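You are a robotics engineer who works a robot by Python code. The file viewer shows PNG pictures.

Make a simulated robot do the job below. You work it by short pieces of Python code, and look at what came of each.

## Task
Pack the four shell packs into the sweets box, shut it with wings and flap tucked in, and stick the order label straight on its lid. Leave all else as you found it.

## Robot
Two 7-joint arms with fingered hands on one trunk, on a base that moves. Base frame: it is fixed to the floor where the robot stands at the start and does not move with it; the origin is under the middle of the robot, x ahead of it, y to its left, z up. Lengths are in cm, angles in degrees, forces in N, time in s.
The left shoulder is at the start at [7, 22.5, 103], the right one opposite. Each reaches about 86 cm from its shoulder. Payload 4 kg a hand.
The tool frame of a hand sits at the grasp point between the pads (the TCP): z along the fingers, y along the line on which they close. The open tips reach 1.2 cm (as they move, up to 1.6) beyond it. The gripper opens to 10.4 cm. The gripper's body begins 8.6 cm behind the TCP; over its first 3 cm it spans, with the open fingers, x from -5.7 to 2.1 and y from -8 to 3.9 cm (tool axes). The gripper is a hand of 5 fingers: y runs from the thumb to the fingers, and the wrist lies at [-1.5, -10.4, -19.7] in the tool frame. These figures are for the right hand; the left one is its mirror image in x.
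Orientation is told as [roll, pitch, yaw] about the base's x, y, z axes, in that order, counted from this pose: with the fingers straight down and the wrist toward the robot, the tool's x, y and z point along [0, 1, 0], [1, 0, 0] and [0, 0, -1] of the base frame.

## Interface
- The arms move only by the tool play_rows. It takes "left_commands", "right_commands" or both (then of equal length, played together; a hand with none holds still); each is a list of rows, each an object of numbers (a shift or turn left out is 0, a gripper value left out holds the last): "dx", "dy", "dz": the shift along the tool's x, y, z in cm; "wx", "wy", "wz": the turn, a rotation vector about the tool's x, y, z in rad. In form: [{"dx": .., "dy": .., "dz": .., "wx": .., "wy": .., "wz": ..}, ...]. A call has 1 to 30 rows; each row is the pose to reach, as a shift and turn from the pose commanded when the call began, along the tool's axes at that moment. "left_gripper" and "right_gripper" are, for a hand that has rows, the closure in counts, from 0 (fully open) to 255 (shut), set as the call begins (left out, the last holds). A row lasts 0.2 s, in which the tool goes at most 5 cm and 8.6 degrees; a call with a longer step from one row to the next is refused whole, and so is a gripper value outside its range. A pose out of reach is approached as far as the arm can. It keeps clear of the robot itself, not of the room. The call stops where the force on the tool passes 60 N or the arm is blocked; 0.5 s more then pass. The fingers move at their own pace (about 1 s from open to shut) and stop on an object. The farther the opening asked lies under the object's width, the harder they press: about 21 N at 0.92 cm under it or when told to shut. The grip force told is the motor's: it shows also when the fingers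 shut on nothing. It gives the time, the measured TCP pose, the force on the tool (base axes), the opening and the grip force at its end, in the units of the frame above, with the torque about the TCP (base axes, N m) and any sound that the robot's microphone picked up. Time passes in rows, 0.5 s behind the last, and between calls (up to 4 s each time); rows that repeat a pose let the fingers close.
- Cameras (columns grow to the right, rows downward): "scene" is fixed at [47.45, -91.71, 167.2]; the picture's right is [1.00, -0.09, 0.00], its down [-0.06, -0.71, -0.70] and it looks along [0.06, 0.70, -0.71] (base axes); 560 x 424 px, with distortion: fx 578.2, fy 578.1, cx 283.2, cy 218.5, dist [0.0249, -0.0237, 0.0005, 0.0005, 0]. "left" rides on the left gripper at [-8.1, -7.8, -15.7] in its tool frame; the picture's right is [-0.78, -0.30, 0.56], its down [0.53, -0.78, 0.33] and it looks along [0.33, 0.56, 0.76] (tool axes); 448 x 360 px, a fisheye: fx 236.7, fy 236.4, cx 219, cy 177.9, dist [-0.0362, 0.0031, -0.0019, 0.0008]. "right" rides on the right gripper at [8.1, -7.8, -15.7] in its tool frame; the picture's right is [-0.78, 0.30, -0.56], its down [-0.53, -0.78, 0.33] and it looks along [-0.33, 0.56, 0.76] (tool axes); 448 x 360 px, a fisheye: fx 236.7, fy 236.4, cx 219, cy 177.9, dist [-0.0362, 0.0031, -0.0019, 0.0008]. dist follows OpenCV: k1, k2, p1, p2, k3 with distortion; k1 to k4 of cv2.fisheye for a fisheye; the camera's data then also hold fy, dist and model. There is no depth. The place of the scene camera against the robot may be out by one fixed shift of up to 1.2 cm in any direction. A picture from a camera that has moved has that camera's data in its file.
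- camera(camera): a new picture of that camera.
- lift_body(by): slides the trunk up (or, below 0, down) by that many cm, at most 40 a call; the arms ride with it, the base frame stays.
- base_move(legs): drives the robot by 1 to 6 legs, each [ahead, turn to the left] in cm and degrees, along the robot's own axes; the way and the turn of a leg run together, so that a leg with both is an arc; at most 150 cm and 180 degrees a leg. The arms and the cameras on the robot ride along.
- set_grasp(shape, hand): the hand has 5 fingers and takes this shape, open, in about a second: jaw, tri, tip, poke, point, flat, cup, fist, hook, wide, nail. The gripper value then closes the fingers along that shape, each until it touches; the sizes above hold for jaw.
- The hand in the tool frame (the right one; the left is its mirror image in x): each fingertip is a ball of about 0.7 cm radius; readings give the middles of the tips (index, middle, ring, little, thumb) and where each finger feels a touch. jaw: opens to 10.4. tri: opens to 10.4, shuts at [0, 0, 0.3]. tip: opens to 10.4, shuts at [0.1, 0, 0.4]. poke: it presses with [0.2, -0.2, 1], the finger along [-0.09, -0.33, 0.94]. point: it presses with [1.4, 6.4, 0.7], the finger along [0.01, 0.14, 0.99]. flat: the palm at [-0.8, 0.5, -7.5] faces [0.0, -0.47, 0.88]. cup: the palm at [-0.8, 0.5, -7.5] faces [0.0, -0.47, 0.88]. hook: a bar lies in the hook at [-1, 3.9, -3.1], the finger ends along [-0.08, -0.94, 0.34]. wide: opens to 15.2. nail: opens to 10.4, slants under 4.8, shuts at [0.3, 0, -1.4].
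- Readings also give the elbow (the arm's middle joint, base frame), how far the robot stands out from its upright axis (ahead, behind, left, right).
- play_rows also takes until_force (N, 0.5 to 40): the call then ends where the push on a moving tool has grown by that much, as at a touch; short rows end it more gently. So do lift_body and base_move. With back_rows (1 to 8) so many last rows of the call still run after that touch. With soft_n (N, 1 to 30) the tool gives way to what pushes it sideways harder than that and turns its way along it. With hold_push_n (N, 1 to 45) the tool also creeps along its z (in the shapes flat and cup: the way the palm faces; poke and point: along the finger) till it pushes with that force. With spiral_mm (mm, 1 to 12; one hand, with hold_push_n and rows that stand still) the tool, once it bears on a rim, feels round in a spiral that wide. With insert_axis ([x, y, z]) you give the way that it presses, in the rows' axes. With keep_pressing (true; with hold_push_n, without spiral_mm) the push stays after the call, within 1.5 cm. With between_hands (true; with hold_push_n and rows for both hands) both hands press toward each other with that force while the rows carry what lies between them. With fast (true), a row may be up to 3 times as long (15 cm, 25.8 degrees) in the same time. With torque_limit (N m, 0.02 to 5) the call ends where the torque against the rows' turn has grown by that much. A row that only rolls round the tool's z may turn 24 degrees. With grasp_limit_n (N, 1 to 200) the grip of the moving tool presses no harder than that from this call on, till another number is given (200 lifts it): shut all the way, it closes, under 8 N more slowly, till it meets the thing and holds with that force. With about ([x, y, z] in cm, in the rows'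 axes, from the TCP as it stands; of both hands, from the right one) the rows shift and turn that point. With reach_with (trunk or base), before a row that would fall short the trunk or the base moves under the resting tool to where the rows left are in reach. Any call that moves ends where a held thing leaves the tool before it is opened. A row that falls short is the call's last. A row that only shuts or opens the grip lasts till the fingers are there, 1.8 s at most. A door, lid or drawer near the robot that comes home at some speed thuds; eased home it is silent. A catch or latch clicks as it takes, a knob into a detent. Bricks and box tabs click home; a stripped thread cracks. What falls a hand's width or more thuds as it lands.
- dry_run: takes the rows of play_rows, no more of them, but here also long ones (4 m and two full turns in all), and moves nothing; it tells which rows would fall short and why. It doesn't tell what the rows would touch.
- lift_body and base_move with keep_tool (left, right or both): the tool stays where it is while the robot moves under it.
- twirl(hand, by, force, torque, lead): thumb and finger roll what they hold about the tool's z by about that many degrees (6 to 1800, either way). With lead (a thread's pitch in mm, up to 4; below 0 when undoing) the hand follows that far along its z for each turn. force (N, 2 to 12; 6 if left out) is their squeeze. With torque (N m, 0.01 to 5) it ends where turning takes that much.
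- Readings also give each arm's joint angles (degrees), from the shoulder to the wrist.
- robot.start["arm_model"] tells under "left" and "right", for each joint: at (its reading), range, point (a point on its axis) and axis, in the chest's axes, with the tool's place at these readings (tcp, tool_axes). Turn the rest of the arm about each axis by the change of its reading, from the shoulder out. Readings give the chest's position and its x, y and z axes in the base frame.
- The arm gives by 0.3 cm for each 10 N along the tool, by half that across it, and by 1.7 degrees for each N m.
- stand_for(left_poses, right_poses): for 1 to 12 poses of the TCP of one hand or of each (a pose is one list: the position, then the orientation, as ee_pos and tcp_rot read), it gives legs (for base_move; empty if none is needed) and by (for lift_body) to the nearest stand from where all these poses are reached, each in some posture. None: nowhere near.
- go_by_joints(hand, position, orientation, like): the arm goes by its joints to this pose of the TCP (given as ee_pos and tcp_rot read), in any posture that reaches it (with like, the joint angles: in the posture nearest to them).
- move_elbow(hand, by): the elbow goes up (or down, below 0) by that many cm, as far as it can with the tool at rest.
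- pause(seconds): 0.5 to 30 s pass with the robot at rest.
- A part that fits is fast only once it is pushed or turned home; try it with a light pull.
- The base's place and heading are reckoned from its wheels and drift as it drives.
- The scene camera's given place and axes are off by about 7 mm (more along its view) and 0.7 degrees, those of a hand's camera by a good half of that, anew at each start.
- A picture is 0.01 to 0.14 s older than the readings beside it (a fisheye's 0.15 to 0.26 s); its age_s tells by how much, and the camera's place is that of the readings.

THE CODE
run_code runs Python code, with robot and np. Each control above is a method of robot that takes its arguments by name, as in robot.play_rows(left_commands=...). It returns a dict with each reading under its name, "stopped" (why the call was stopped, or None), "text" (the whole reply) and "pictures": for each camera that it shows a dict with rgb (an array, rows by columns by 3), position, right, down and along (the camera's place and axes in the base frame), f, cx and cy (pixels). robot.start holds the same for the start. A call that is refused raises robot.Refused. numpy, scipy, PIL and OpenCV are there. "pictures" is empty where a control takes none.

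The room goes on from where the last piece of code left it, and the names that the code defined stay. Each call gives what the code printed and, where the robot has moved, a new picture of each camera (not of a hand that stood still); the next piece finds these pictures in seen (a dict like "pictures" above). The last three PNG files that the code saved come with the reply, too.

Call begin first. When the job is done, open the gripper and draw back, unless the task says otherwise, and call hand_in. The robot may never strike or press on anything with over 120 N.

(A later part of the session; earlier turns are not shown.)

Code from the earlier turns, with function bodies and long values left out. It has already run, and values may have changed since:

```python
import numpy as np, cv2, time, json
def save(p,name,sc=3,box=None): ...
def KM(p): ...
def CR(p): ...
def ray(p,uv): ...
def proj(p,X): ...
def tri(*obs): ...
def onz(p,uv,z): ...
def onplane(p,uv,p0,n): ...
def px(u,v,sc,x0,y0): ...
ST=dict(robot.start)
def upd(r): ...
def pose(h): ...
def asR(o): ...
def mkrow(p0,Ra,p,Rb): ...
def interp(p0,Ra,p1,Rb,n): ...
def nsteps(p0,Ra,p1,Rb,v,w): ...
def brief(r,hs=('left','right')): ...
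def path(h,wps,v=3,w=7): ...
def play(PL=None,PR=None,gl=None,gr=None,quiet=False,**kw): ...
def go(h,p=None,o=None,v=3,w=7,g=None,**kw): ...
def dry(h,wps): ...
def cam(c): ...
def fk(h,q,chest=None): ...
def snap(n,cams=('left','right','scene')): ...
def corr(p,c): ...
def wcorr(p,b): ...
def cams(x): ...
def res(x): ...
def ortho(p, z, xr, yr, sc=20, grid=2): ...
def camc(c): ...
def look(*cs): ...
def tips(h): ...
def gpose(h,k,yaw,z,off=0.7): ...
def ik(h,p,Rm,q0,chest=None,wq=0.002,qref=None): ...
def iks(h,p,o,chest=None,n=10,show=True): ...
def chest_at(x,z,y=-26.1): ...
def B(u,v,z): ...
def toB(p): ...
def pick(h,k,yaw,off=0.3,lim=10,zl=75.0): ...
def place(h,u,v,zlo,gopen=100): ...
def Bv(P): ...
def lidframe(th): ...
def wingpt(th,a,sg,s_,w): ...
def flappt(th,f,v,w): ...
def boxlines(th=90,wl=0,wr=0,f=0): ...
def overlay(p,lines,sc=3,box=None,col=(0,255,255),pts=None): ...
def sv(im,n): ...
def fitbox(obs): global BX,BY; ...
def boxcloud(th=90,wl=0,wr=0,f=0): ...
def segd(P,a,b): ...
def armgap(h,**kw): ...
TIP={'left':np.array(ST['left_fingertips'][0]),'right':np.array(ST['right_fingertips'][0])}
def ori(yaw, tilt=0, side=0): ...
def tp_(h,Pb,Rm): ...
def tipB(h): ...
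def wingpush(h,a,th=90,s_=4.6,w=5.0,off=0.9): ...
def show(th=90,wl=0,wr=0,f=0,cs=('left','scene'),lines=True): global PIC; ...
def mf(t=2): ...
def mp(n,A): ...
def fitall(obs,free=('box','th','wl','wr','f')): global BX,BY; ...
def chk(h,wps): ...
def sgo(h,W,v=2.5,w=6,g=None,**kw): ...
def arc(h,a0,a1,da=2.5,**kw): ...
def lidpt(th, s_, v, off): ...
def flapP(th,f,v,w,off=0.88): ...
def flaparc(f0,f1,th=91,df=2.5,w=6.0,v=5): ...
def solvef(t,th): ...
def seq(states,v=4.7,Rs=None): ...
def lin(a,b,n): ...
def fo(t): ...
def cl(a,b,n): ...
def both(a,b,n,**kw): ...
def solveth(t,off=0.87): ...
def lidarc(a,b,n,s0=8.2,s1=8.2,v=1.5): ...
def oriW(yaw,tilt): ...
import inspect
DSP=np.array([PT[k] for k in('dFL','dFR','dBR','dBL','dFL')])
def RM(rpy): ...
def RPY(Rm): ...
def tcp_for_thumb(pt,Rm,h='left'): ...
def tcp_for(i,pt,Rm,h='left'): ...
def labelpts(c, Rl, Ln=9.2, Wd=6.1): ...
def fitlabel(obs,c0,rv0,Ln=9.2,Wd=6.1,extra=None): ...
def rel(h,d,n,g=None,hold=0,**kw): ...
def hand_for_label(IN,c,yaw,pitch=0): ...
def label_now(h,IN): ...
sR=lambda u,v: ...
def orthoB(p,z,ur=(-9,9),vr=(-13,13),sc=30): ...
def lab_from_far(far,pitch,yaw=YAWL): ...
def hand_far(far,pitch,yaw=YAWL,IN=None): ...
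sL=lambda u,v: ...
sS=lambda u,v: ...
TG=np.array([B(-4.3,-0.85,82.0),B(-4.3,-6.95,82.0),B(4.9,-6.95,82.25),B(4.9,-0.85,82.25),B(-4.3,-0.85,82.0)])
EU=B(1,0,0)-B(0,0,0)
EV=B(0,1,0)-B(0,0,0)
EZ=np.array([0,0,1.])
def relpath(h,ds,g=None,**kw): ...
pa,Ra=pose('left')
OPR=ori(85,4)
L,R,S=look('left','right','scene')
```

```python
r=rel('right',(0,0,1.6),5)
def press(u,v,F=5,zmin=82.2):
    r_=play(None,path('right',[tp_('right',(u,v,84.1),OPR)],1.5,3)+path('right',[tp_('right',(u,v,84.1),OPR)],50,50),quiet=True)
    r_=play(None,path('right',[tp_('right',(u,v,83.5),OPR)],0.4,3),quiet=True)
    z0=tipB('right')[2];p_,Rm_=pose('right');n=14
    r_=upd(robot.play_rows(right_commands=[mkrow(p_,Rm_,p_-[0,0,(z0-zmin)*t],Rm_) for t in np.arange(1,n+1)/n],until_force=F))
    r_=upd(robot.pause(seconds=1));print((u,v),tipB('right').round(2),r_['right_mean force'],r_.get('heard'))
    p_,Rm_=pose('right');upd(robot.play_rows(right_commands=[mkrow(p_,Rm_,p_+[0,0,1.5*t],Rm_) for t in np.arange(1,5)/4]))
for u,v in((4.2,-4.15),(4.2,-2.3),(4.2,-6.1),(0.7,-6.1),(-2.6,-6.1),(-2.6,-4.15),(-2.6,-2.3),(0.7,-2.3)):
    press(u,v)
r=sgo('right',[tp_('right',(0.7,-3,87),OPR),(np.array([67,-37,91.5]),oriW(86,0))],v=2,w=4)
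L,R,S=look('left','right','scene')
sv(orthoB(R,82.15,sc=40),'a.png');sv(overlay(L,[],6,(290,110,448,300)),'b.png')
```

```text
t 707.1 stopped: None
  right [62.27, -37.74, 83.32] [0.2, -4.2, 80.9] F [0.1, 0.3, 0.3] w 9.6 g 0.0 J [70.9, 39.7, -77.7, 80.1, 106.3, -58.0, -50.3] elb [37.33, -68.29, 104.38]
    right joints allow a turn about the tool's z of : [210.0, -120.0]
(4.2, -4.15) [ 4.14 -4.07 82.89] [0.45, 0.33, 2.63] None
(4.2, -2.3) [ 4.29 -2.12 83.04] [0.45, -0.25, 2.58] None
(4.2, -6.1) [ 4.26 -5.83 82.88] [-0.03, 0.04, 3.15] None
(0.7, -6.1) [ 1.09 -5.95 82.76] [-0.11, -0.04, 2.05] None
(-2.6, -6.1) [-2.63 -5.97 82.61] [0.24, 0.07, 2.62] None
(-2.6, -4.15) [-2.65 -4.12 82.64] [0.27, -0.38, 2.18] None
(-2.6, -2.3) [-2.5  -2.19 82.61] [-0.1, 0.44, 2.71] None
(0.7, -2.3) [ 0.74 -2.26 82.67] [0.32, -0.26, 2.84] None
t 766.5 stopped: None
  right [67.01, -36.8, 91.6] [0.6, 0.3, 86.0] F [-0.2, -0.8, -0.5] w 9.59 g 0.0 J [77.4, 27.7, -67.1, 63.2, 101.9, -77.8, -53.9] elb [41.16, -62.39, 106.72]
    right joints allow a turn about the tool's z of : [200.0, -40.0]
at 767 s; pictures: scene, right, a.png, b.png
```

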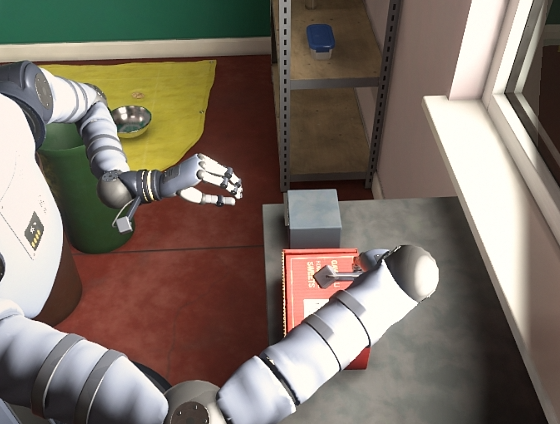

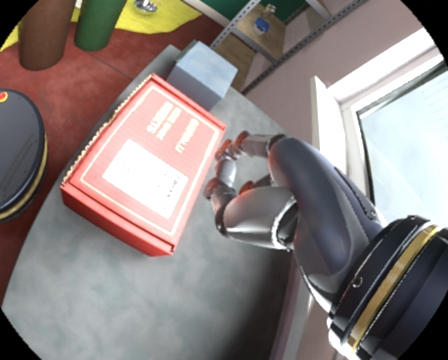

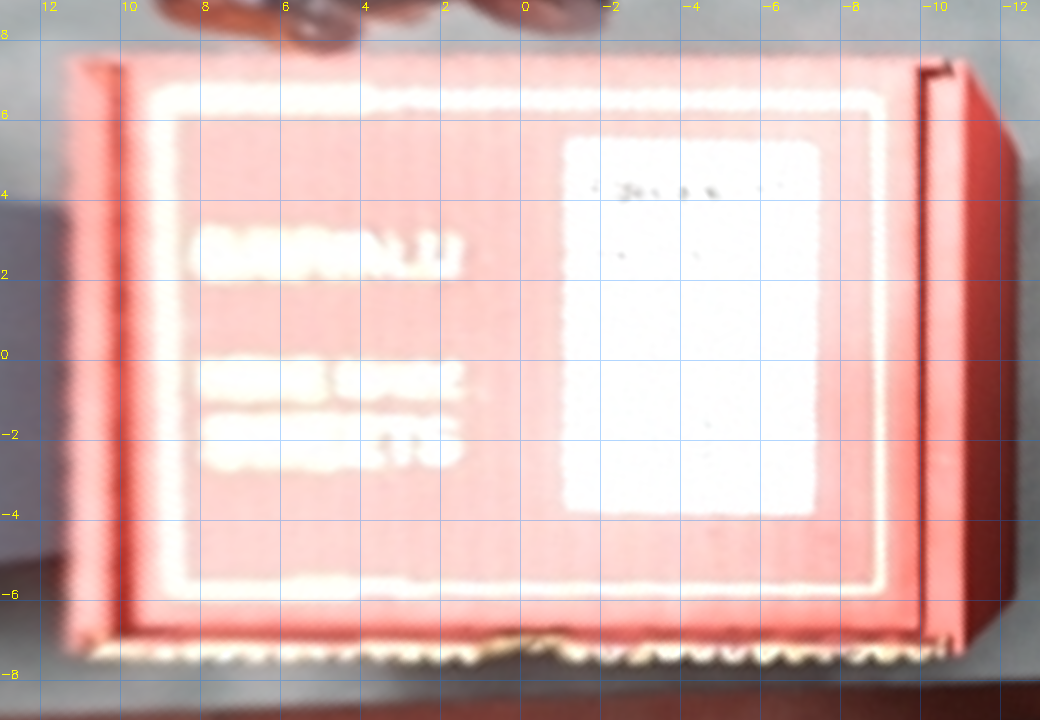

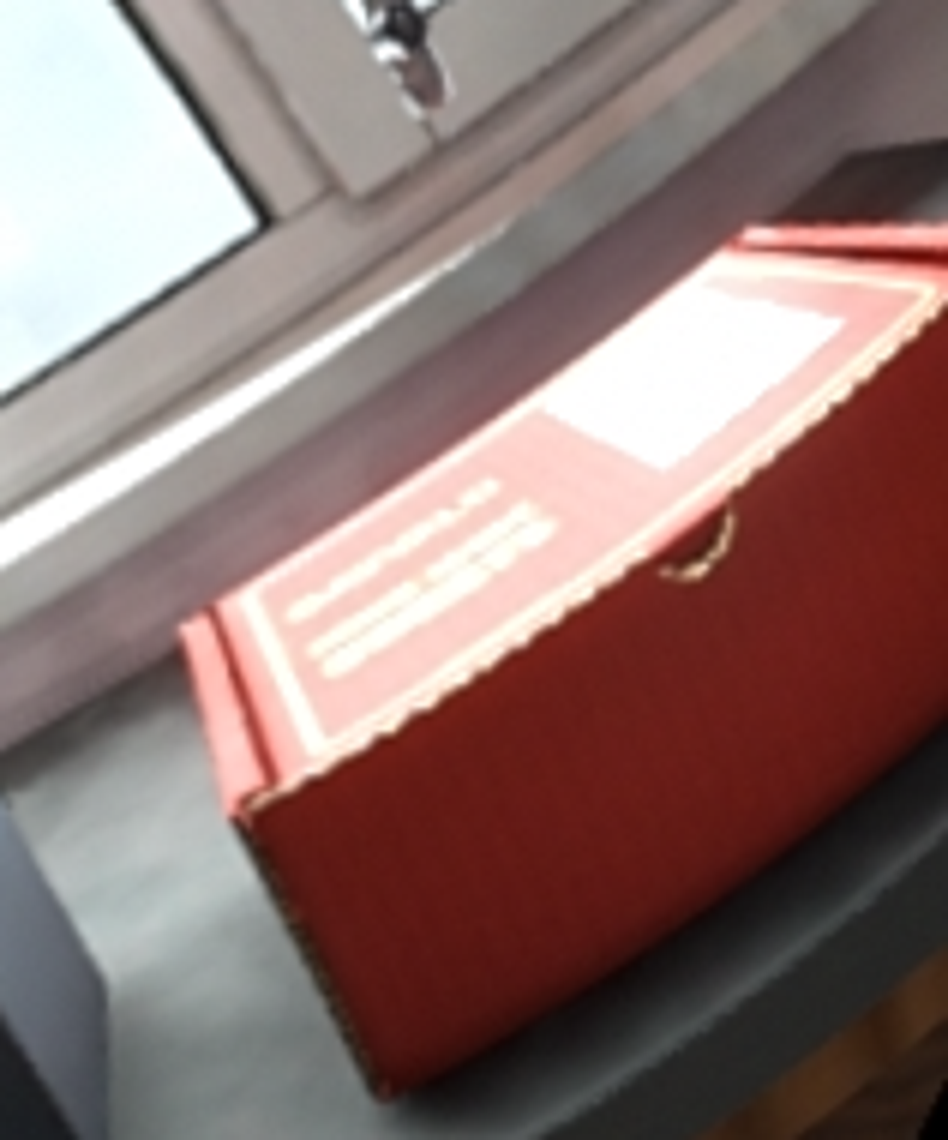

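```python
RB0=R
r=sgo('right',[tp_('right',(2.0,-4.15,86.5),OPR),tp_('right',(2.0,-4.15,83.7),OPR)],v=1.5,w=3)
r=rel('right',(0,0,-1.0),14,until_force=2.2);mf(1);print(tipB('right'))
if ST['right_mean force'][2]<1.2:
    r=rel('right',(0,0,-0.06),2,hold=3);mf(1)
Ra_,=look('right')
for i in range(2):
    r=relpath('right',[(-0.4*EU-0.015*EZ)*t for t in (0.25,.5,.75,1,1,1,1)]);print(tipB('right'))
Rb_,=look('right')
r=rel('right',(0,0,2),5)
r=sgo('right',[tp_('right',(0.7,-3,87),OPR),(np.array([67,-37,91.5]),oriW(86,0))],v=2,w=4)
R,=look('right')
sv(orthoB(R,82.15,sc=40),'a.png');sv(orthoB(RB0,82.15,sc=40),'b.png')
```

```text
t 768.7 stopped: None
  right [63.9, -38.16, 83.06] [0.0, -3.7, 81.1] F [-0.8, 0.5, -0.2] w 9.59 g 0.1 J [65.5, 36.2, -67.4, 75.4, 100.3, -64.4, -52.0] elb [37.43, -66.79, 101.78]
    right joints allow a turn about the tool's z of : [220.0, -90.0]
t 771.9 stopped: stopped in row 13 (right hand): the force on the tool changed by as much as was asked; the commanded pose now lies on the row's line, as far along as the tool got
  right [63.75, -38.05, 82.29] [0.0, -4.1, 81.0] F [-0.2, 0.5, 1.9] w 9.59 g 0.1 J [64.6, 36.1, -67.2, 75.3, 100.1, -63.7, -52.5] elb [37.17, -66.29, 101.29]
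    right_touch : [[1.43, 6.17, 0.55], None, None, None, None]
    right joints allow a turn about the tool's z of : [220.0, -110.0]
    stopped in row 13 (right hand) : the force on the tool changed by as much as was asked; the commanded pose now lies on the row's line, as far along as the tool got
meanF L [0.14, 0.16, 0.08] R [0.11, -0.08, 1.0] touch None [[1.42, 6.34, 0.54], None, None, None, None]
[ 2.23 -4.15 82.8 ]
t 773.9 stopped: None
  right [63.76, -38.03, 82.28] [0.0, -4.1, 81.0] F [0.4, 0.5, 1.6] w 9.61 g 0.1 J [64.6, 36.1, -67.3, 75.3, 100.1, -63.7, -52.5] elb [37.19, -66.89, 101.12]
    left_mean force : [-0.06, 0.2, -0.02]
    right_mean force : [-0.21, -0.22, 0.72]
    right_touch : [[1.34, 6.18, 0.44], None, None, None, None]
    right joints allow a turn about the tool's z of : [210.0, -90.0]
meanF L [-0.23, 0.16, -0.09] R [0.1, 0.25, 1.21] touch None [[1.32, 6.21, 0.58], None, None, None, None]
t 777.2 stopped: None
  right [63.38, -37.98, 82.3] [0.0, -4.1, 81.0] F [0.3, -0.2, 0.6] w 0.0 g 0.1 J [64.4, 36.6, -67.3, 76.3, 99.9, -63.5, -51.9] elb [36.6, -66.88, 101.38]
    left_mean force : [-0.13, -0.27, -0.04]
    right_mean force : [0.3, 0.19, 0.73]
    right_touch : [[1.41, 6.23, 0.56], None, None, None, None]
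    right joints allow a turn about the tool's z of : [210.0, -110.0]
[ 1.8  -4.26 82.79]
t 778.6 stopped: None
  right [62.95, -38.03, 82.36] [0.1, -4.0, 81.1] F [1.1, 0.2, 0.6] w 9.57 g 0.1 J [64.1, 37.2, -67.3, 77.7, 99.6, -63.2, -51.2] elb [36.51, -67.34, 101.64]
    left_mean force : [-0.25, -0.11, 0.15]
    right_mean force : [0.38, 0.23, 0.94]
    right_touch : [[1.17, 6.11, 0.54], None, None, None, None]
    right joints allow a turn about the tool's z of : [210.0, -120.0]
[ 1.27 -4.4  82.74]
t 780.4 stopped: None
  right [62.97, -38.0, 84.33] [0.1, -3.9, 81.2] F [0.5, -0.4, 0.6] w 0.0 g 0.0 J [65.8, 37.6, -66.6, 78.8, 99.7, -64.9, -49.4] elb [36.97, -67.07, 101.75]
    right joints allow a turn about the tool's z of : [210.0, -120.0]
t 782.0 stopped: None
  right [66.97, -37.13, 91.43] [0.1, -0.3, 85.9] F [0.7, 0.4, -0.3] w 0.0 g 0.0 J [76.3, 28.5, -65.6, 64.5, 101.1, -77.7, -53.8] elb [40.78, -62.72, 106.16]
    right joints allow a turn about the tool's z of : [210.0, -50.0]
at 783 s; pictures: scene, right, a.png, b.png
```

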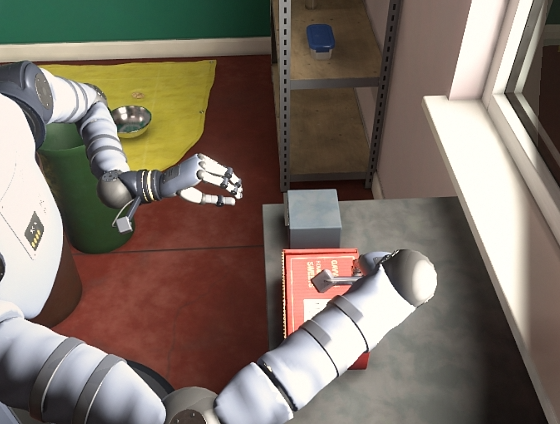

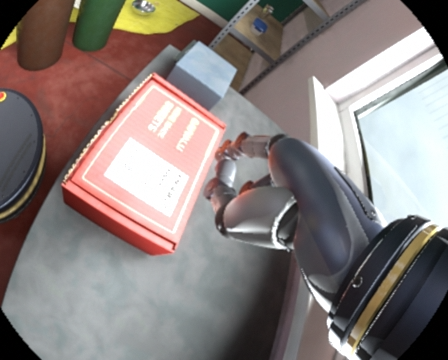

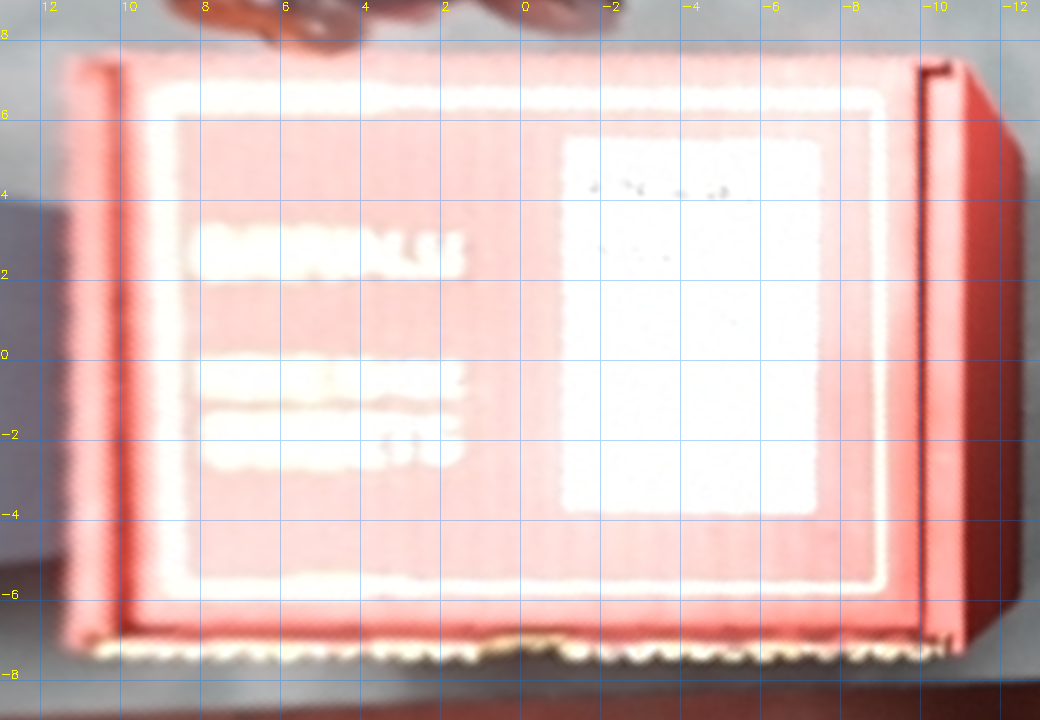

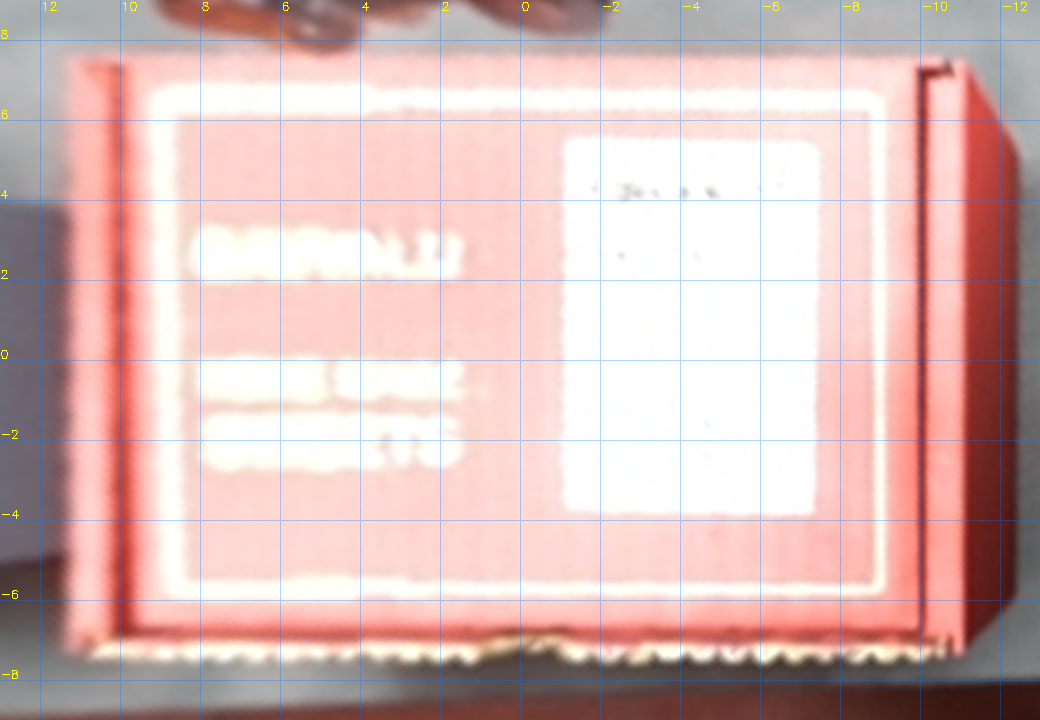

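```python
def press2(u,v,F,zmin):
    play(None,path('right',[tp_('right',(u,v,84.3),OPR)],1.5,3),quiet=True)
    play(None,path('right',[tp_('right',(u,v,83.4),OPR)],0.4,3),quiet=True)
    p_,Rm_=pose('right')
    upd(robot.play_rows(right_commands=[mkrow(p_,Rm_,p_-[0,0,0.9*t],Rm_) for t in np.arange(1,9)/8],until_force=3))
    for i in range(9):
        p_,Rm_=pose('right')
        r_=upd(robot.play_rows(right_commands=[mkrow(p_,Rm_,p_-[0,0,0.1],Rm_)]*3))
        f_=r_['right_mean force'][2];z_=tipB('right')[2]
        if f_>F or z_<zmin or r_['stopped']:break
    r_=upd(robot.pause(seconds=1.5));print((u,v),i,tipB('right').round(2),r_['right_mean force'],r_.get('heard'))
    p_,Rm_=pose('right');upd(robot.play_rows(right_commands=[mkrow(p_,Rm_,p_+[0,0,2*t],Rm_) for t in np.arange(1,6)/5]))
r=sgo('right',[tp_('right',(0.75,-4.15,86.5),OPR)],v=1.5,w=3)
press2(0.75,-4.15,8.5,82.3)
press2(3.9,-4.15,7,82.5)
press2(-2.4,-4.15,6,82.2)
r=sgo('right',[tp_('right',(0.7,-3,87),OPR),(np.array([67,-37,91.5]),oriW(86,0))],v=2,w=4)
L,R,S=look('left','right','scene')
sv(orthoB(R,82.15,sc=40),'a.png');sv(overlay(L,[],6,(290,110,448,300)),'b.png')
```

```text
t 784.0 stopped: None
  right [62.35, -37.64, 86.04] [-0.4, -3.9, 81.2] F [-0.1, -0.3, -0.4] w 0.0 g 0.1 J [66.8, 38.5, -66.3, 81.9, 99.2, -65.4, -46.6] elb [36.72, -67.71, 102.59]
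    right joints allow a turn about the tool's z of : [210.0, -120.0]
(0.75, -4.15) 6 [ 0.6  -3.88 82.78] [-0.95, -1.07, 9.94] None
(3.9, -4.15) 5 [ 3.76 -3.9  82.76] [-0.17, -0.32, 6.95] None
(-2.4, -4.15) 4 [-2.35 -4.09 82.46] [-0.8, -1.55, 7.1] None
t 821.9 stopped: None
  right [67.03, -37.01, 91.62] [0.2, -0.3, 85.8] F [0.2, 0.2, -0.4] w 0.02 g 0.1 J [75.5, 27.7, -63.4, 64.1, 99.3, -78.9, -53.4] elb [40.55, -62.27, 105.41]
    right joints allow a turn about the tool's z of : [210.0, -40.0]
at 822 s; pictures: scene, a.png, b.png
```

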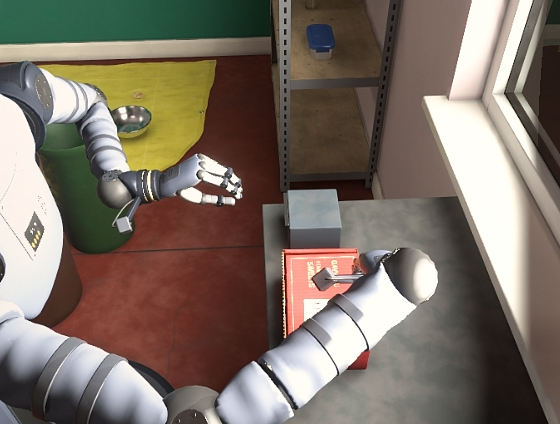

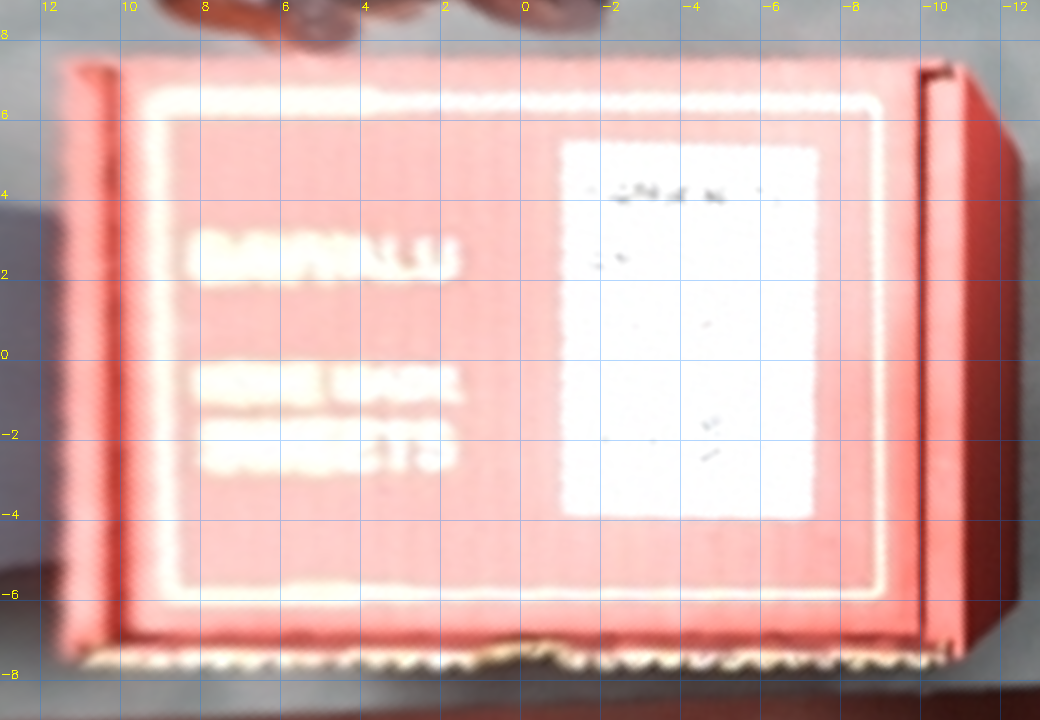

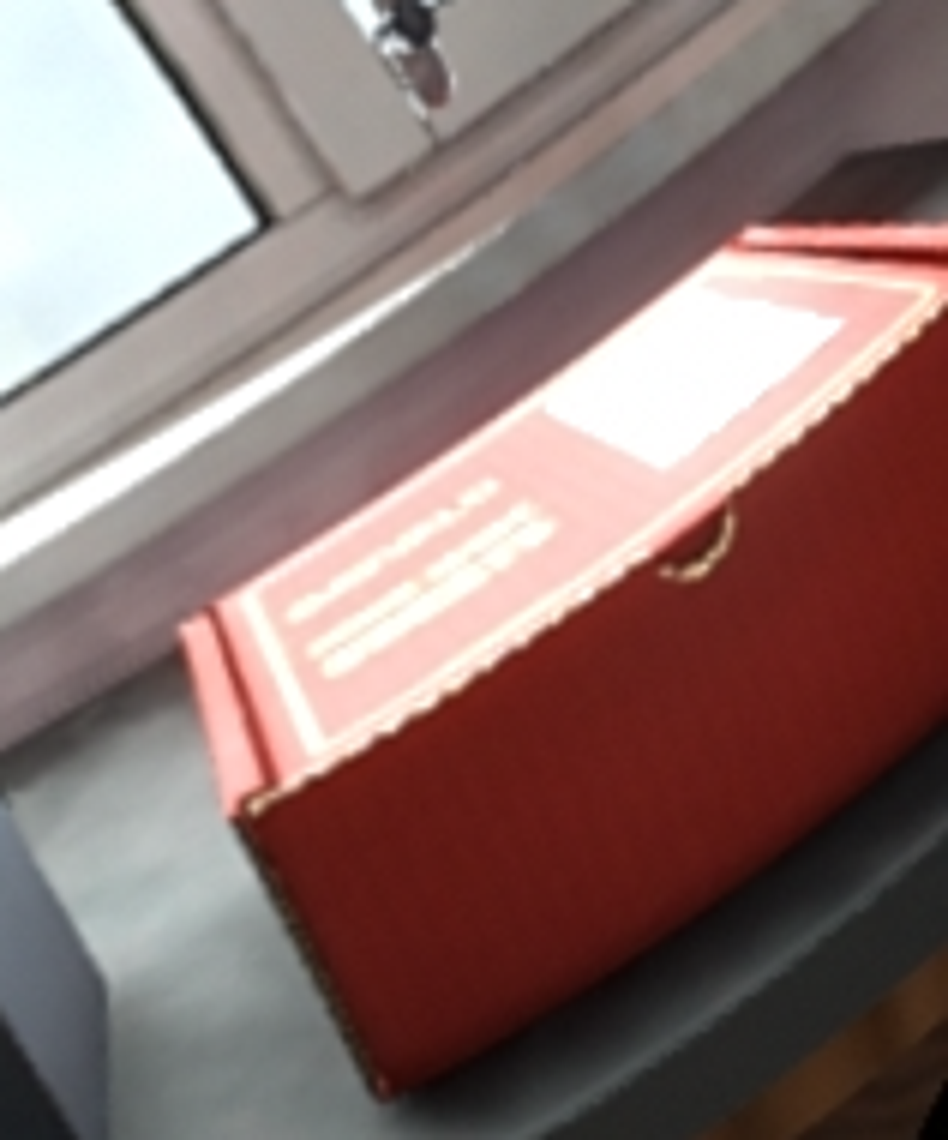

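```python
r=sgo('right',[(np.array([62,-47,96.]),oriW(85,8)),(np.array([48,-55,97.]),oriW(75,12))],v=2.5,w=4)
r=upd(robot.set_grasp(shape='jaw',hand='right'))
r=upd(robot.set_grasp(shape='jaw',hand='left'))
r=upd(robot.play_rows(left_commands=[{'dx':0}]*6,right_commands=[{'dx':0}]*6,left_gripper=0,right_gripper=0));brief(r)
r=upd(robot.pause(seconds=5))
L,R,S=look('left','right','scene')
s0=robot.start['pictures']['scene']['rgb']
sv(np.hstack([s0,S['rgb']]),'a.png')
sv(overlay(S,[DSP],5,(240,170,400,390)),'b.png')
sv(orthoB(S,82.15,sc=40),'c.png')
print(tips('left').round(1),tips('right').round(1))
```

```text
t 825.3 stopped: None
  right [47.81, -54.95, 97.12] [-0.5, -11.8, 75.2] F [-0.2, 0.2, 0.2] w 0.02 g 0.1 J [53.3, 82.8, -47.1, 111.1, 125.7, -65.1, -53.9] elb [17.36, -81.35, 110.52]
    right joints allow a turn about the tool's z of : [190.0, -150.0]
t 828.5 stopped: None
  left [46.2, -10.07, 92.02] [-0.1, -60.0, -3.9] F [0.6, 0.1, 0.2] w 9.79 g 0.1 J [8.2, 56.2, -62.1, 143.5, 114.3, 69.0, -90.2] elb [14.12, 22.44, 93.18]
  right [47.93, -55.03, 97.07] [-0.4, -11.8, 75.2] F [0.3, -0.2, -0.6] w 10.25 g 0.1 J [53.4, 82.6, -47.1, 110.9, 125.7, -65.3, -53.8] elb [17.38, -81.43, 110.13]
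    left_mean force : [-0.02, -0.04, 0.15]
    right_mean force : [0.11, 0.14, -0.08]
    left joints allow a turn about the tool's z of : [10.0, -120.0]
    right joints allow a turn about the tool's z of : [190.0, -150.0]
[[ 49.2 -10.9  96.5]
 [ 49.5  -9.2  96.8]
 [ 49.4  -7.5  97.1]
 [ 47.7  -5.9  97.9]
 [ 43.4  -9.9  86.7]] [[ 48.8 -49.5  97.9]
 [ 50.5 -49.6  97.8]
 [ 52.2 -50.1  98.3]
 [ 53.5 -51.1 100.1]
 [ 46.5 -60.7  95.6]]
at 835 s; pictures: scene, right, left, a.png, b.png, c.png
```

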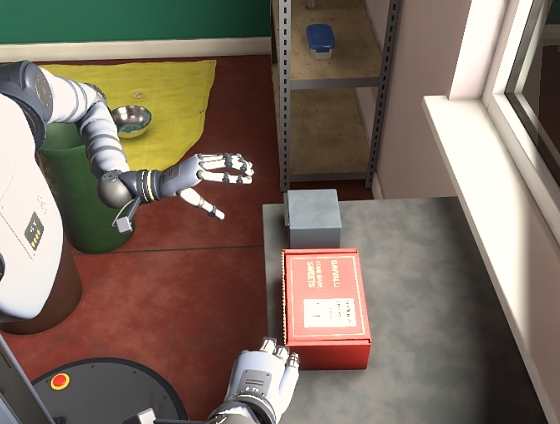

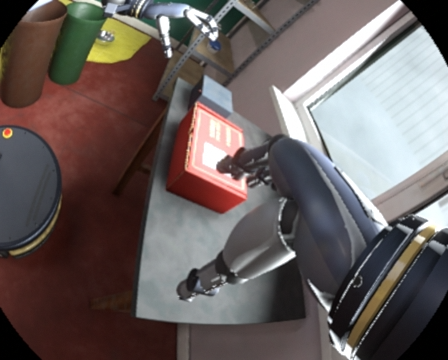

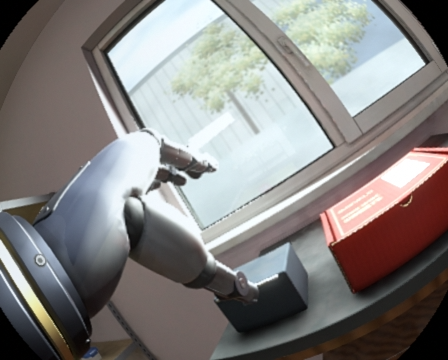

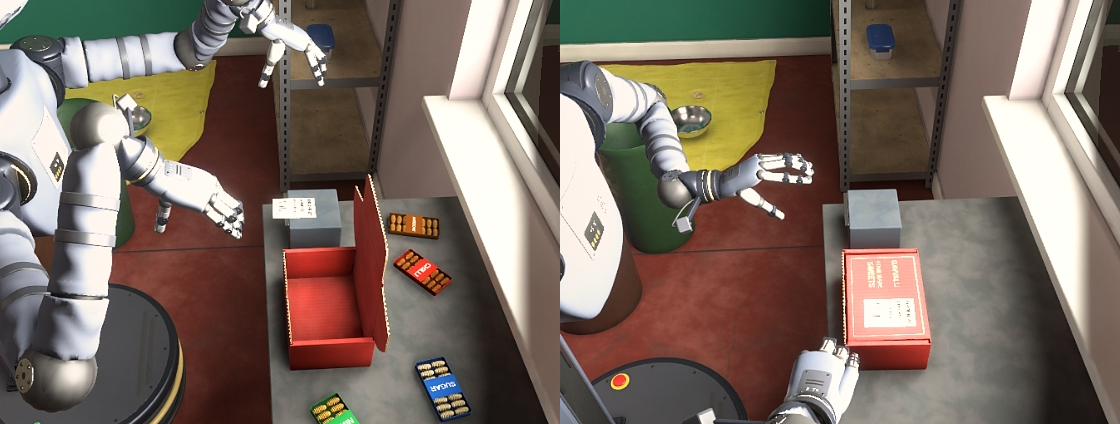

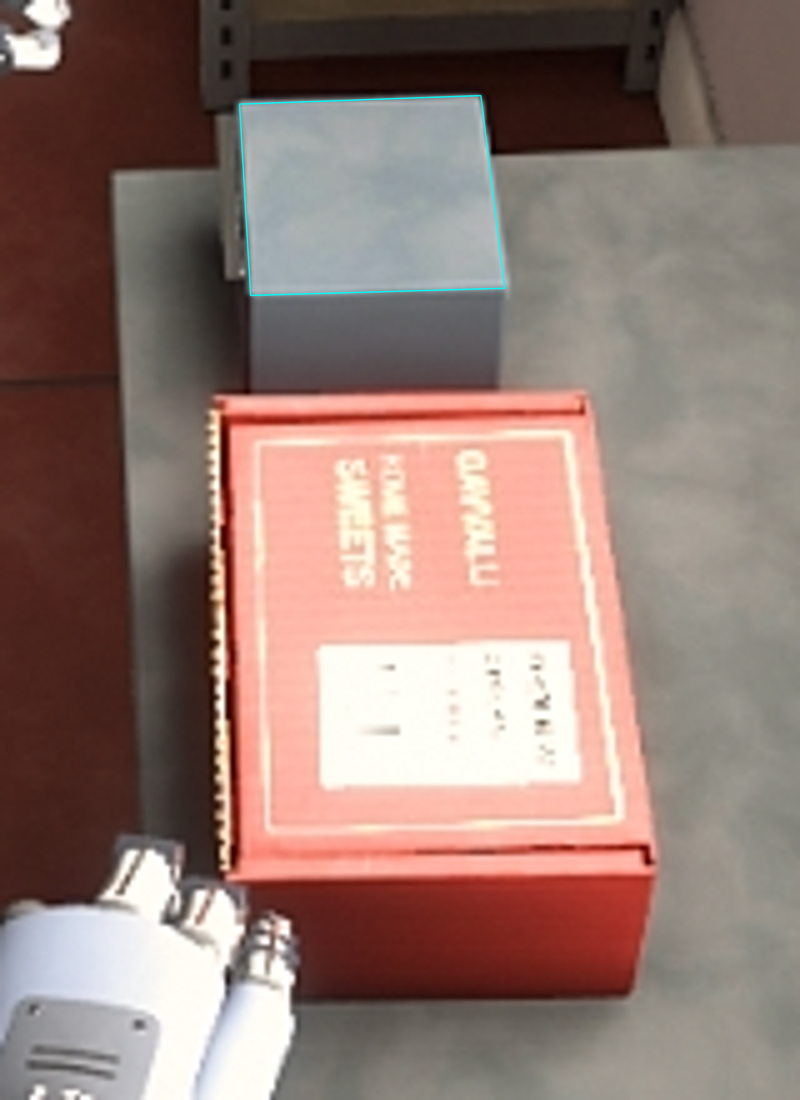

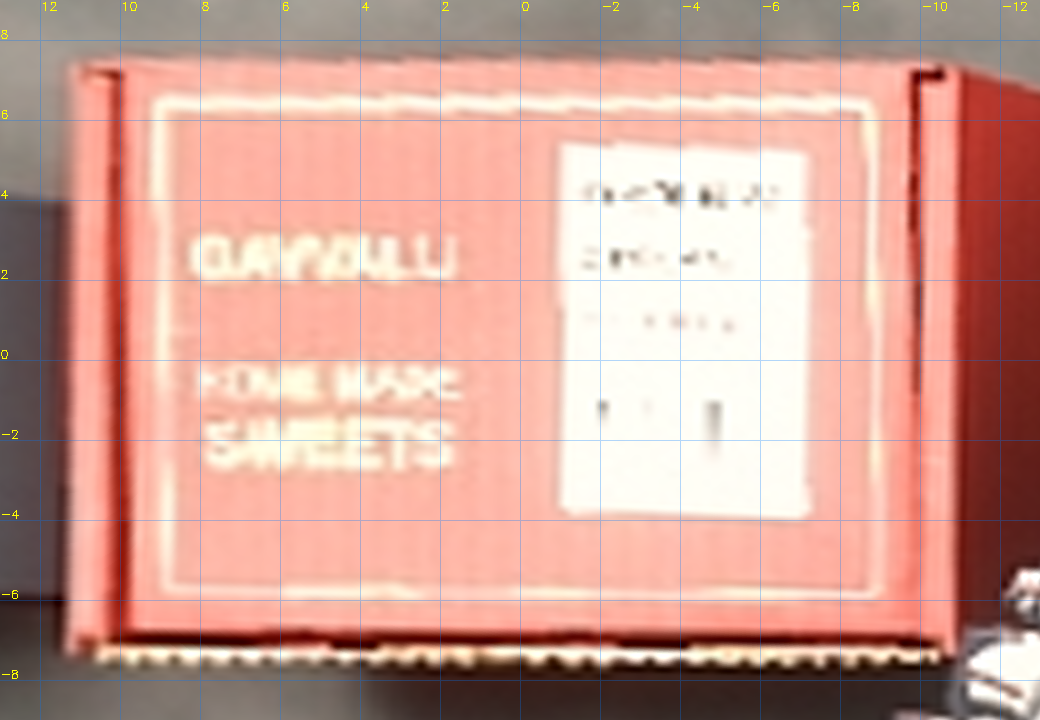

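Request:
hand_in()

```text
Handed in.
```

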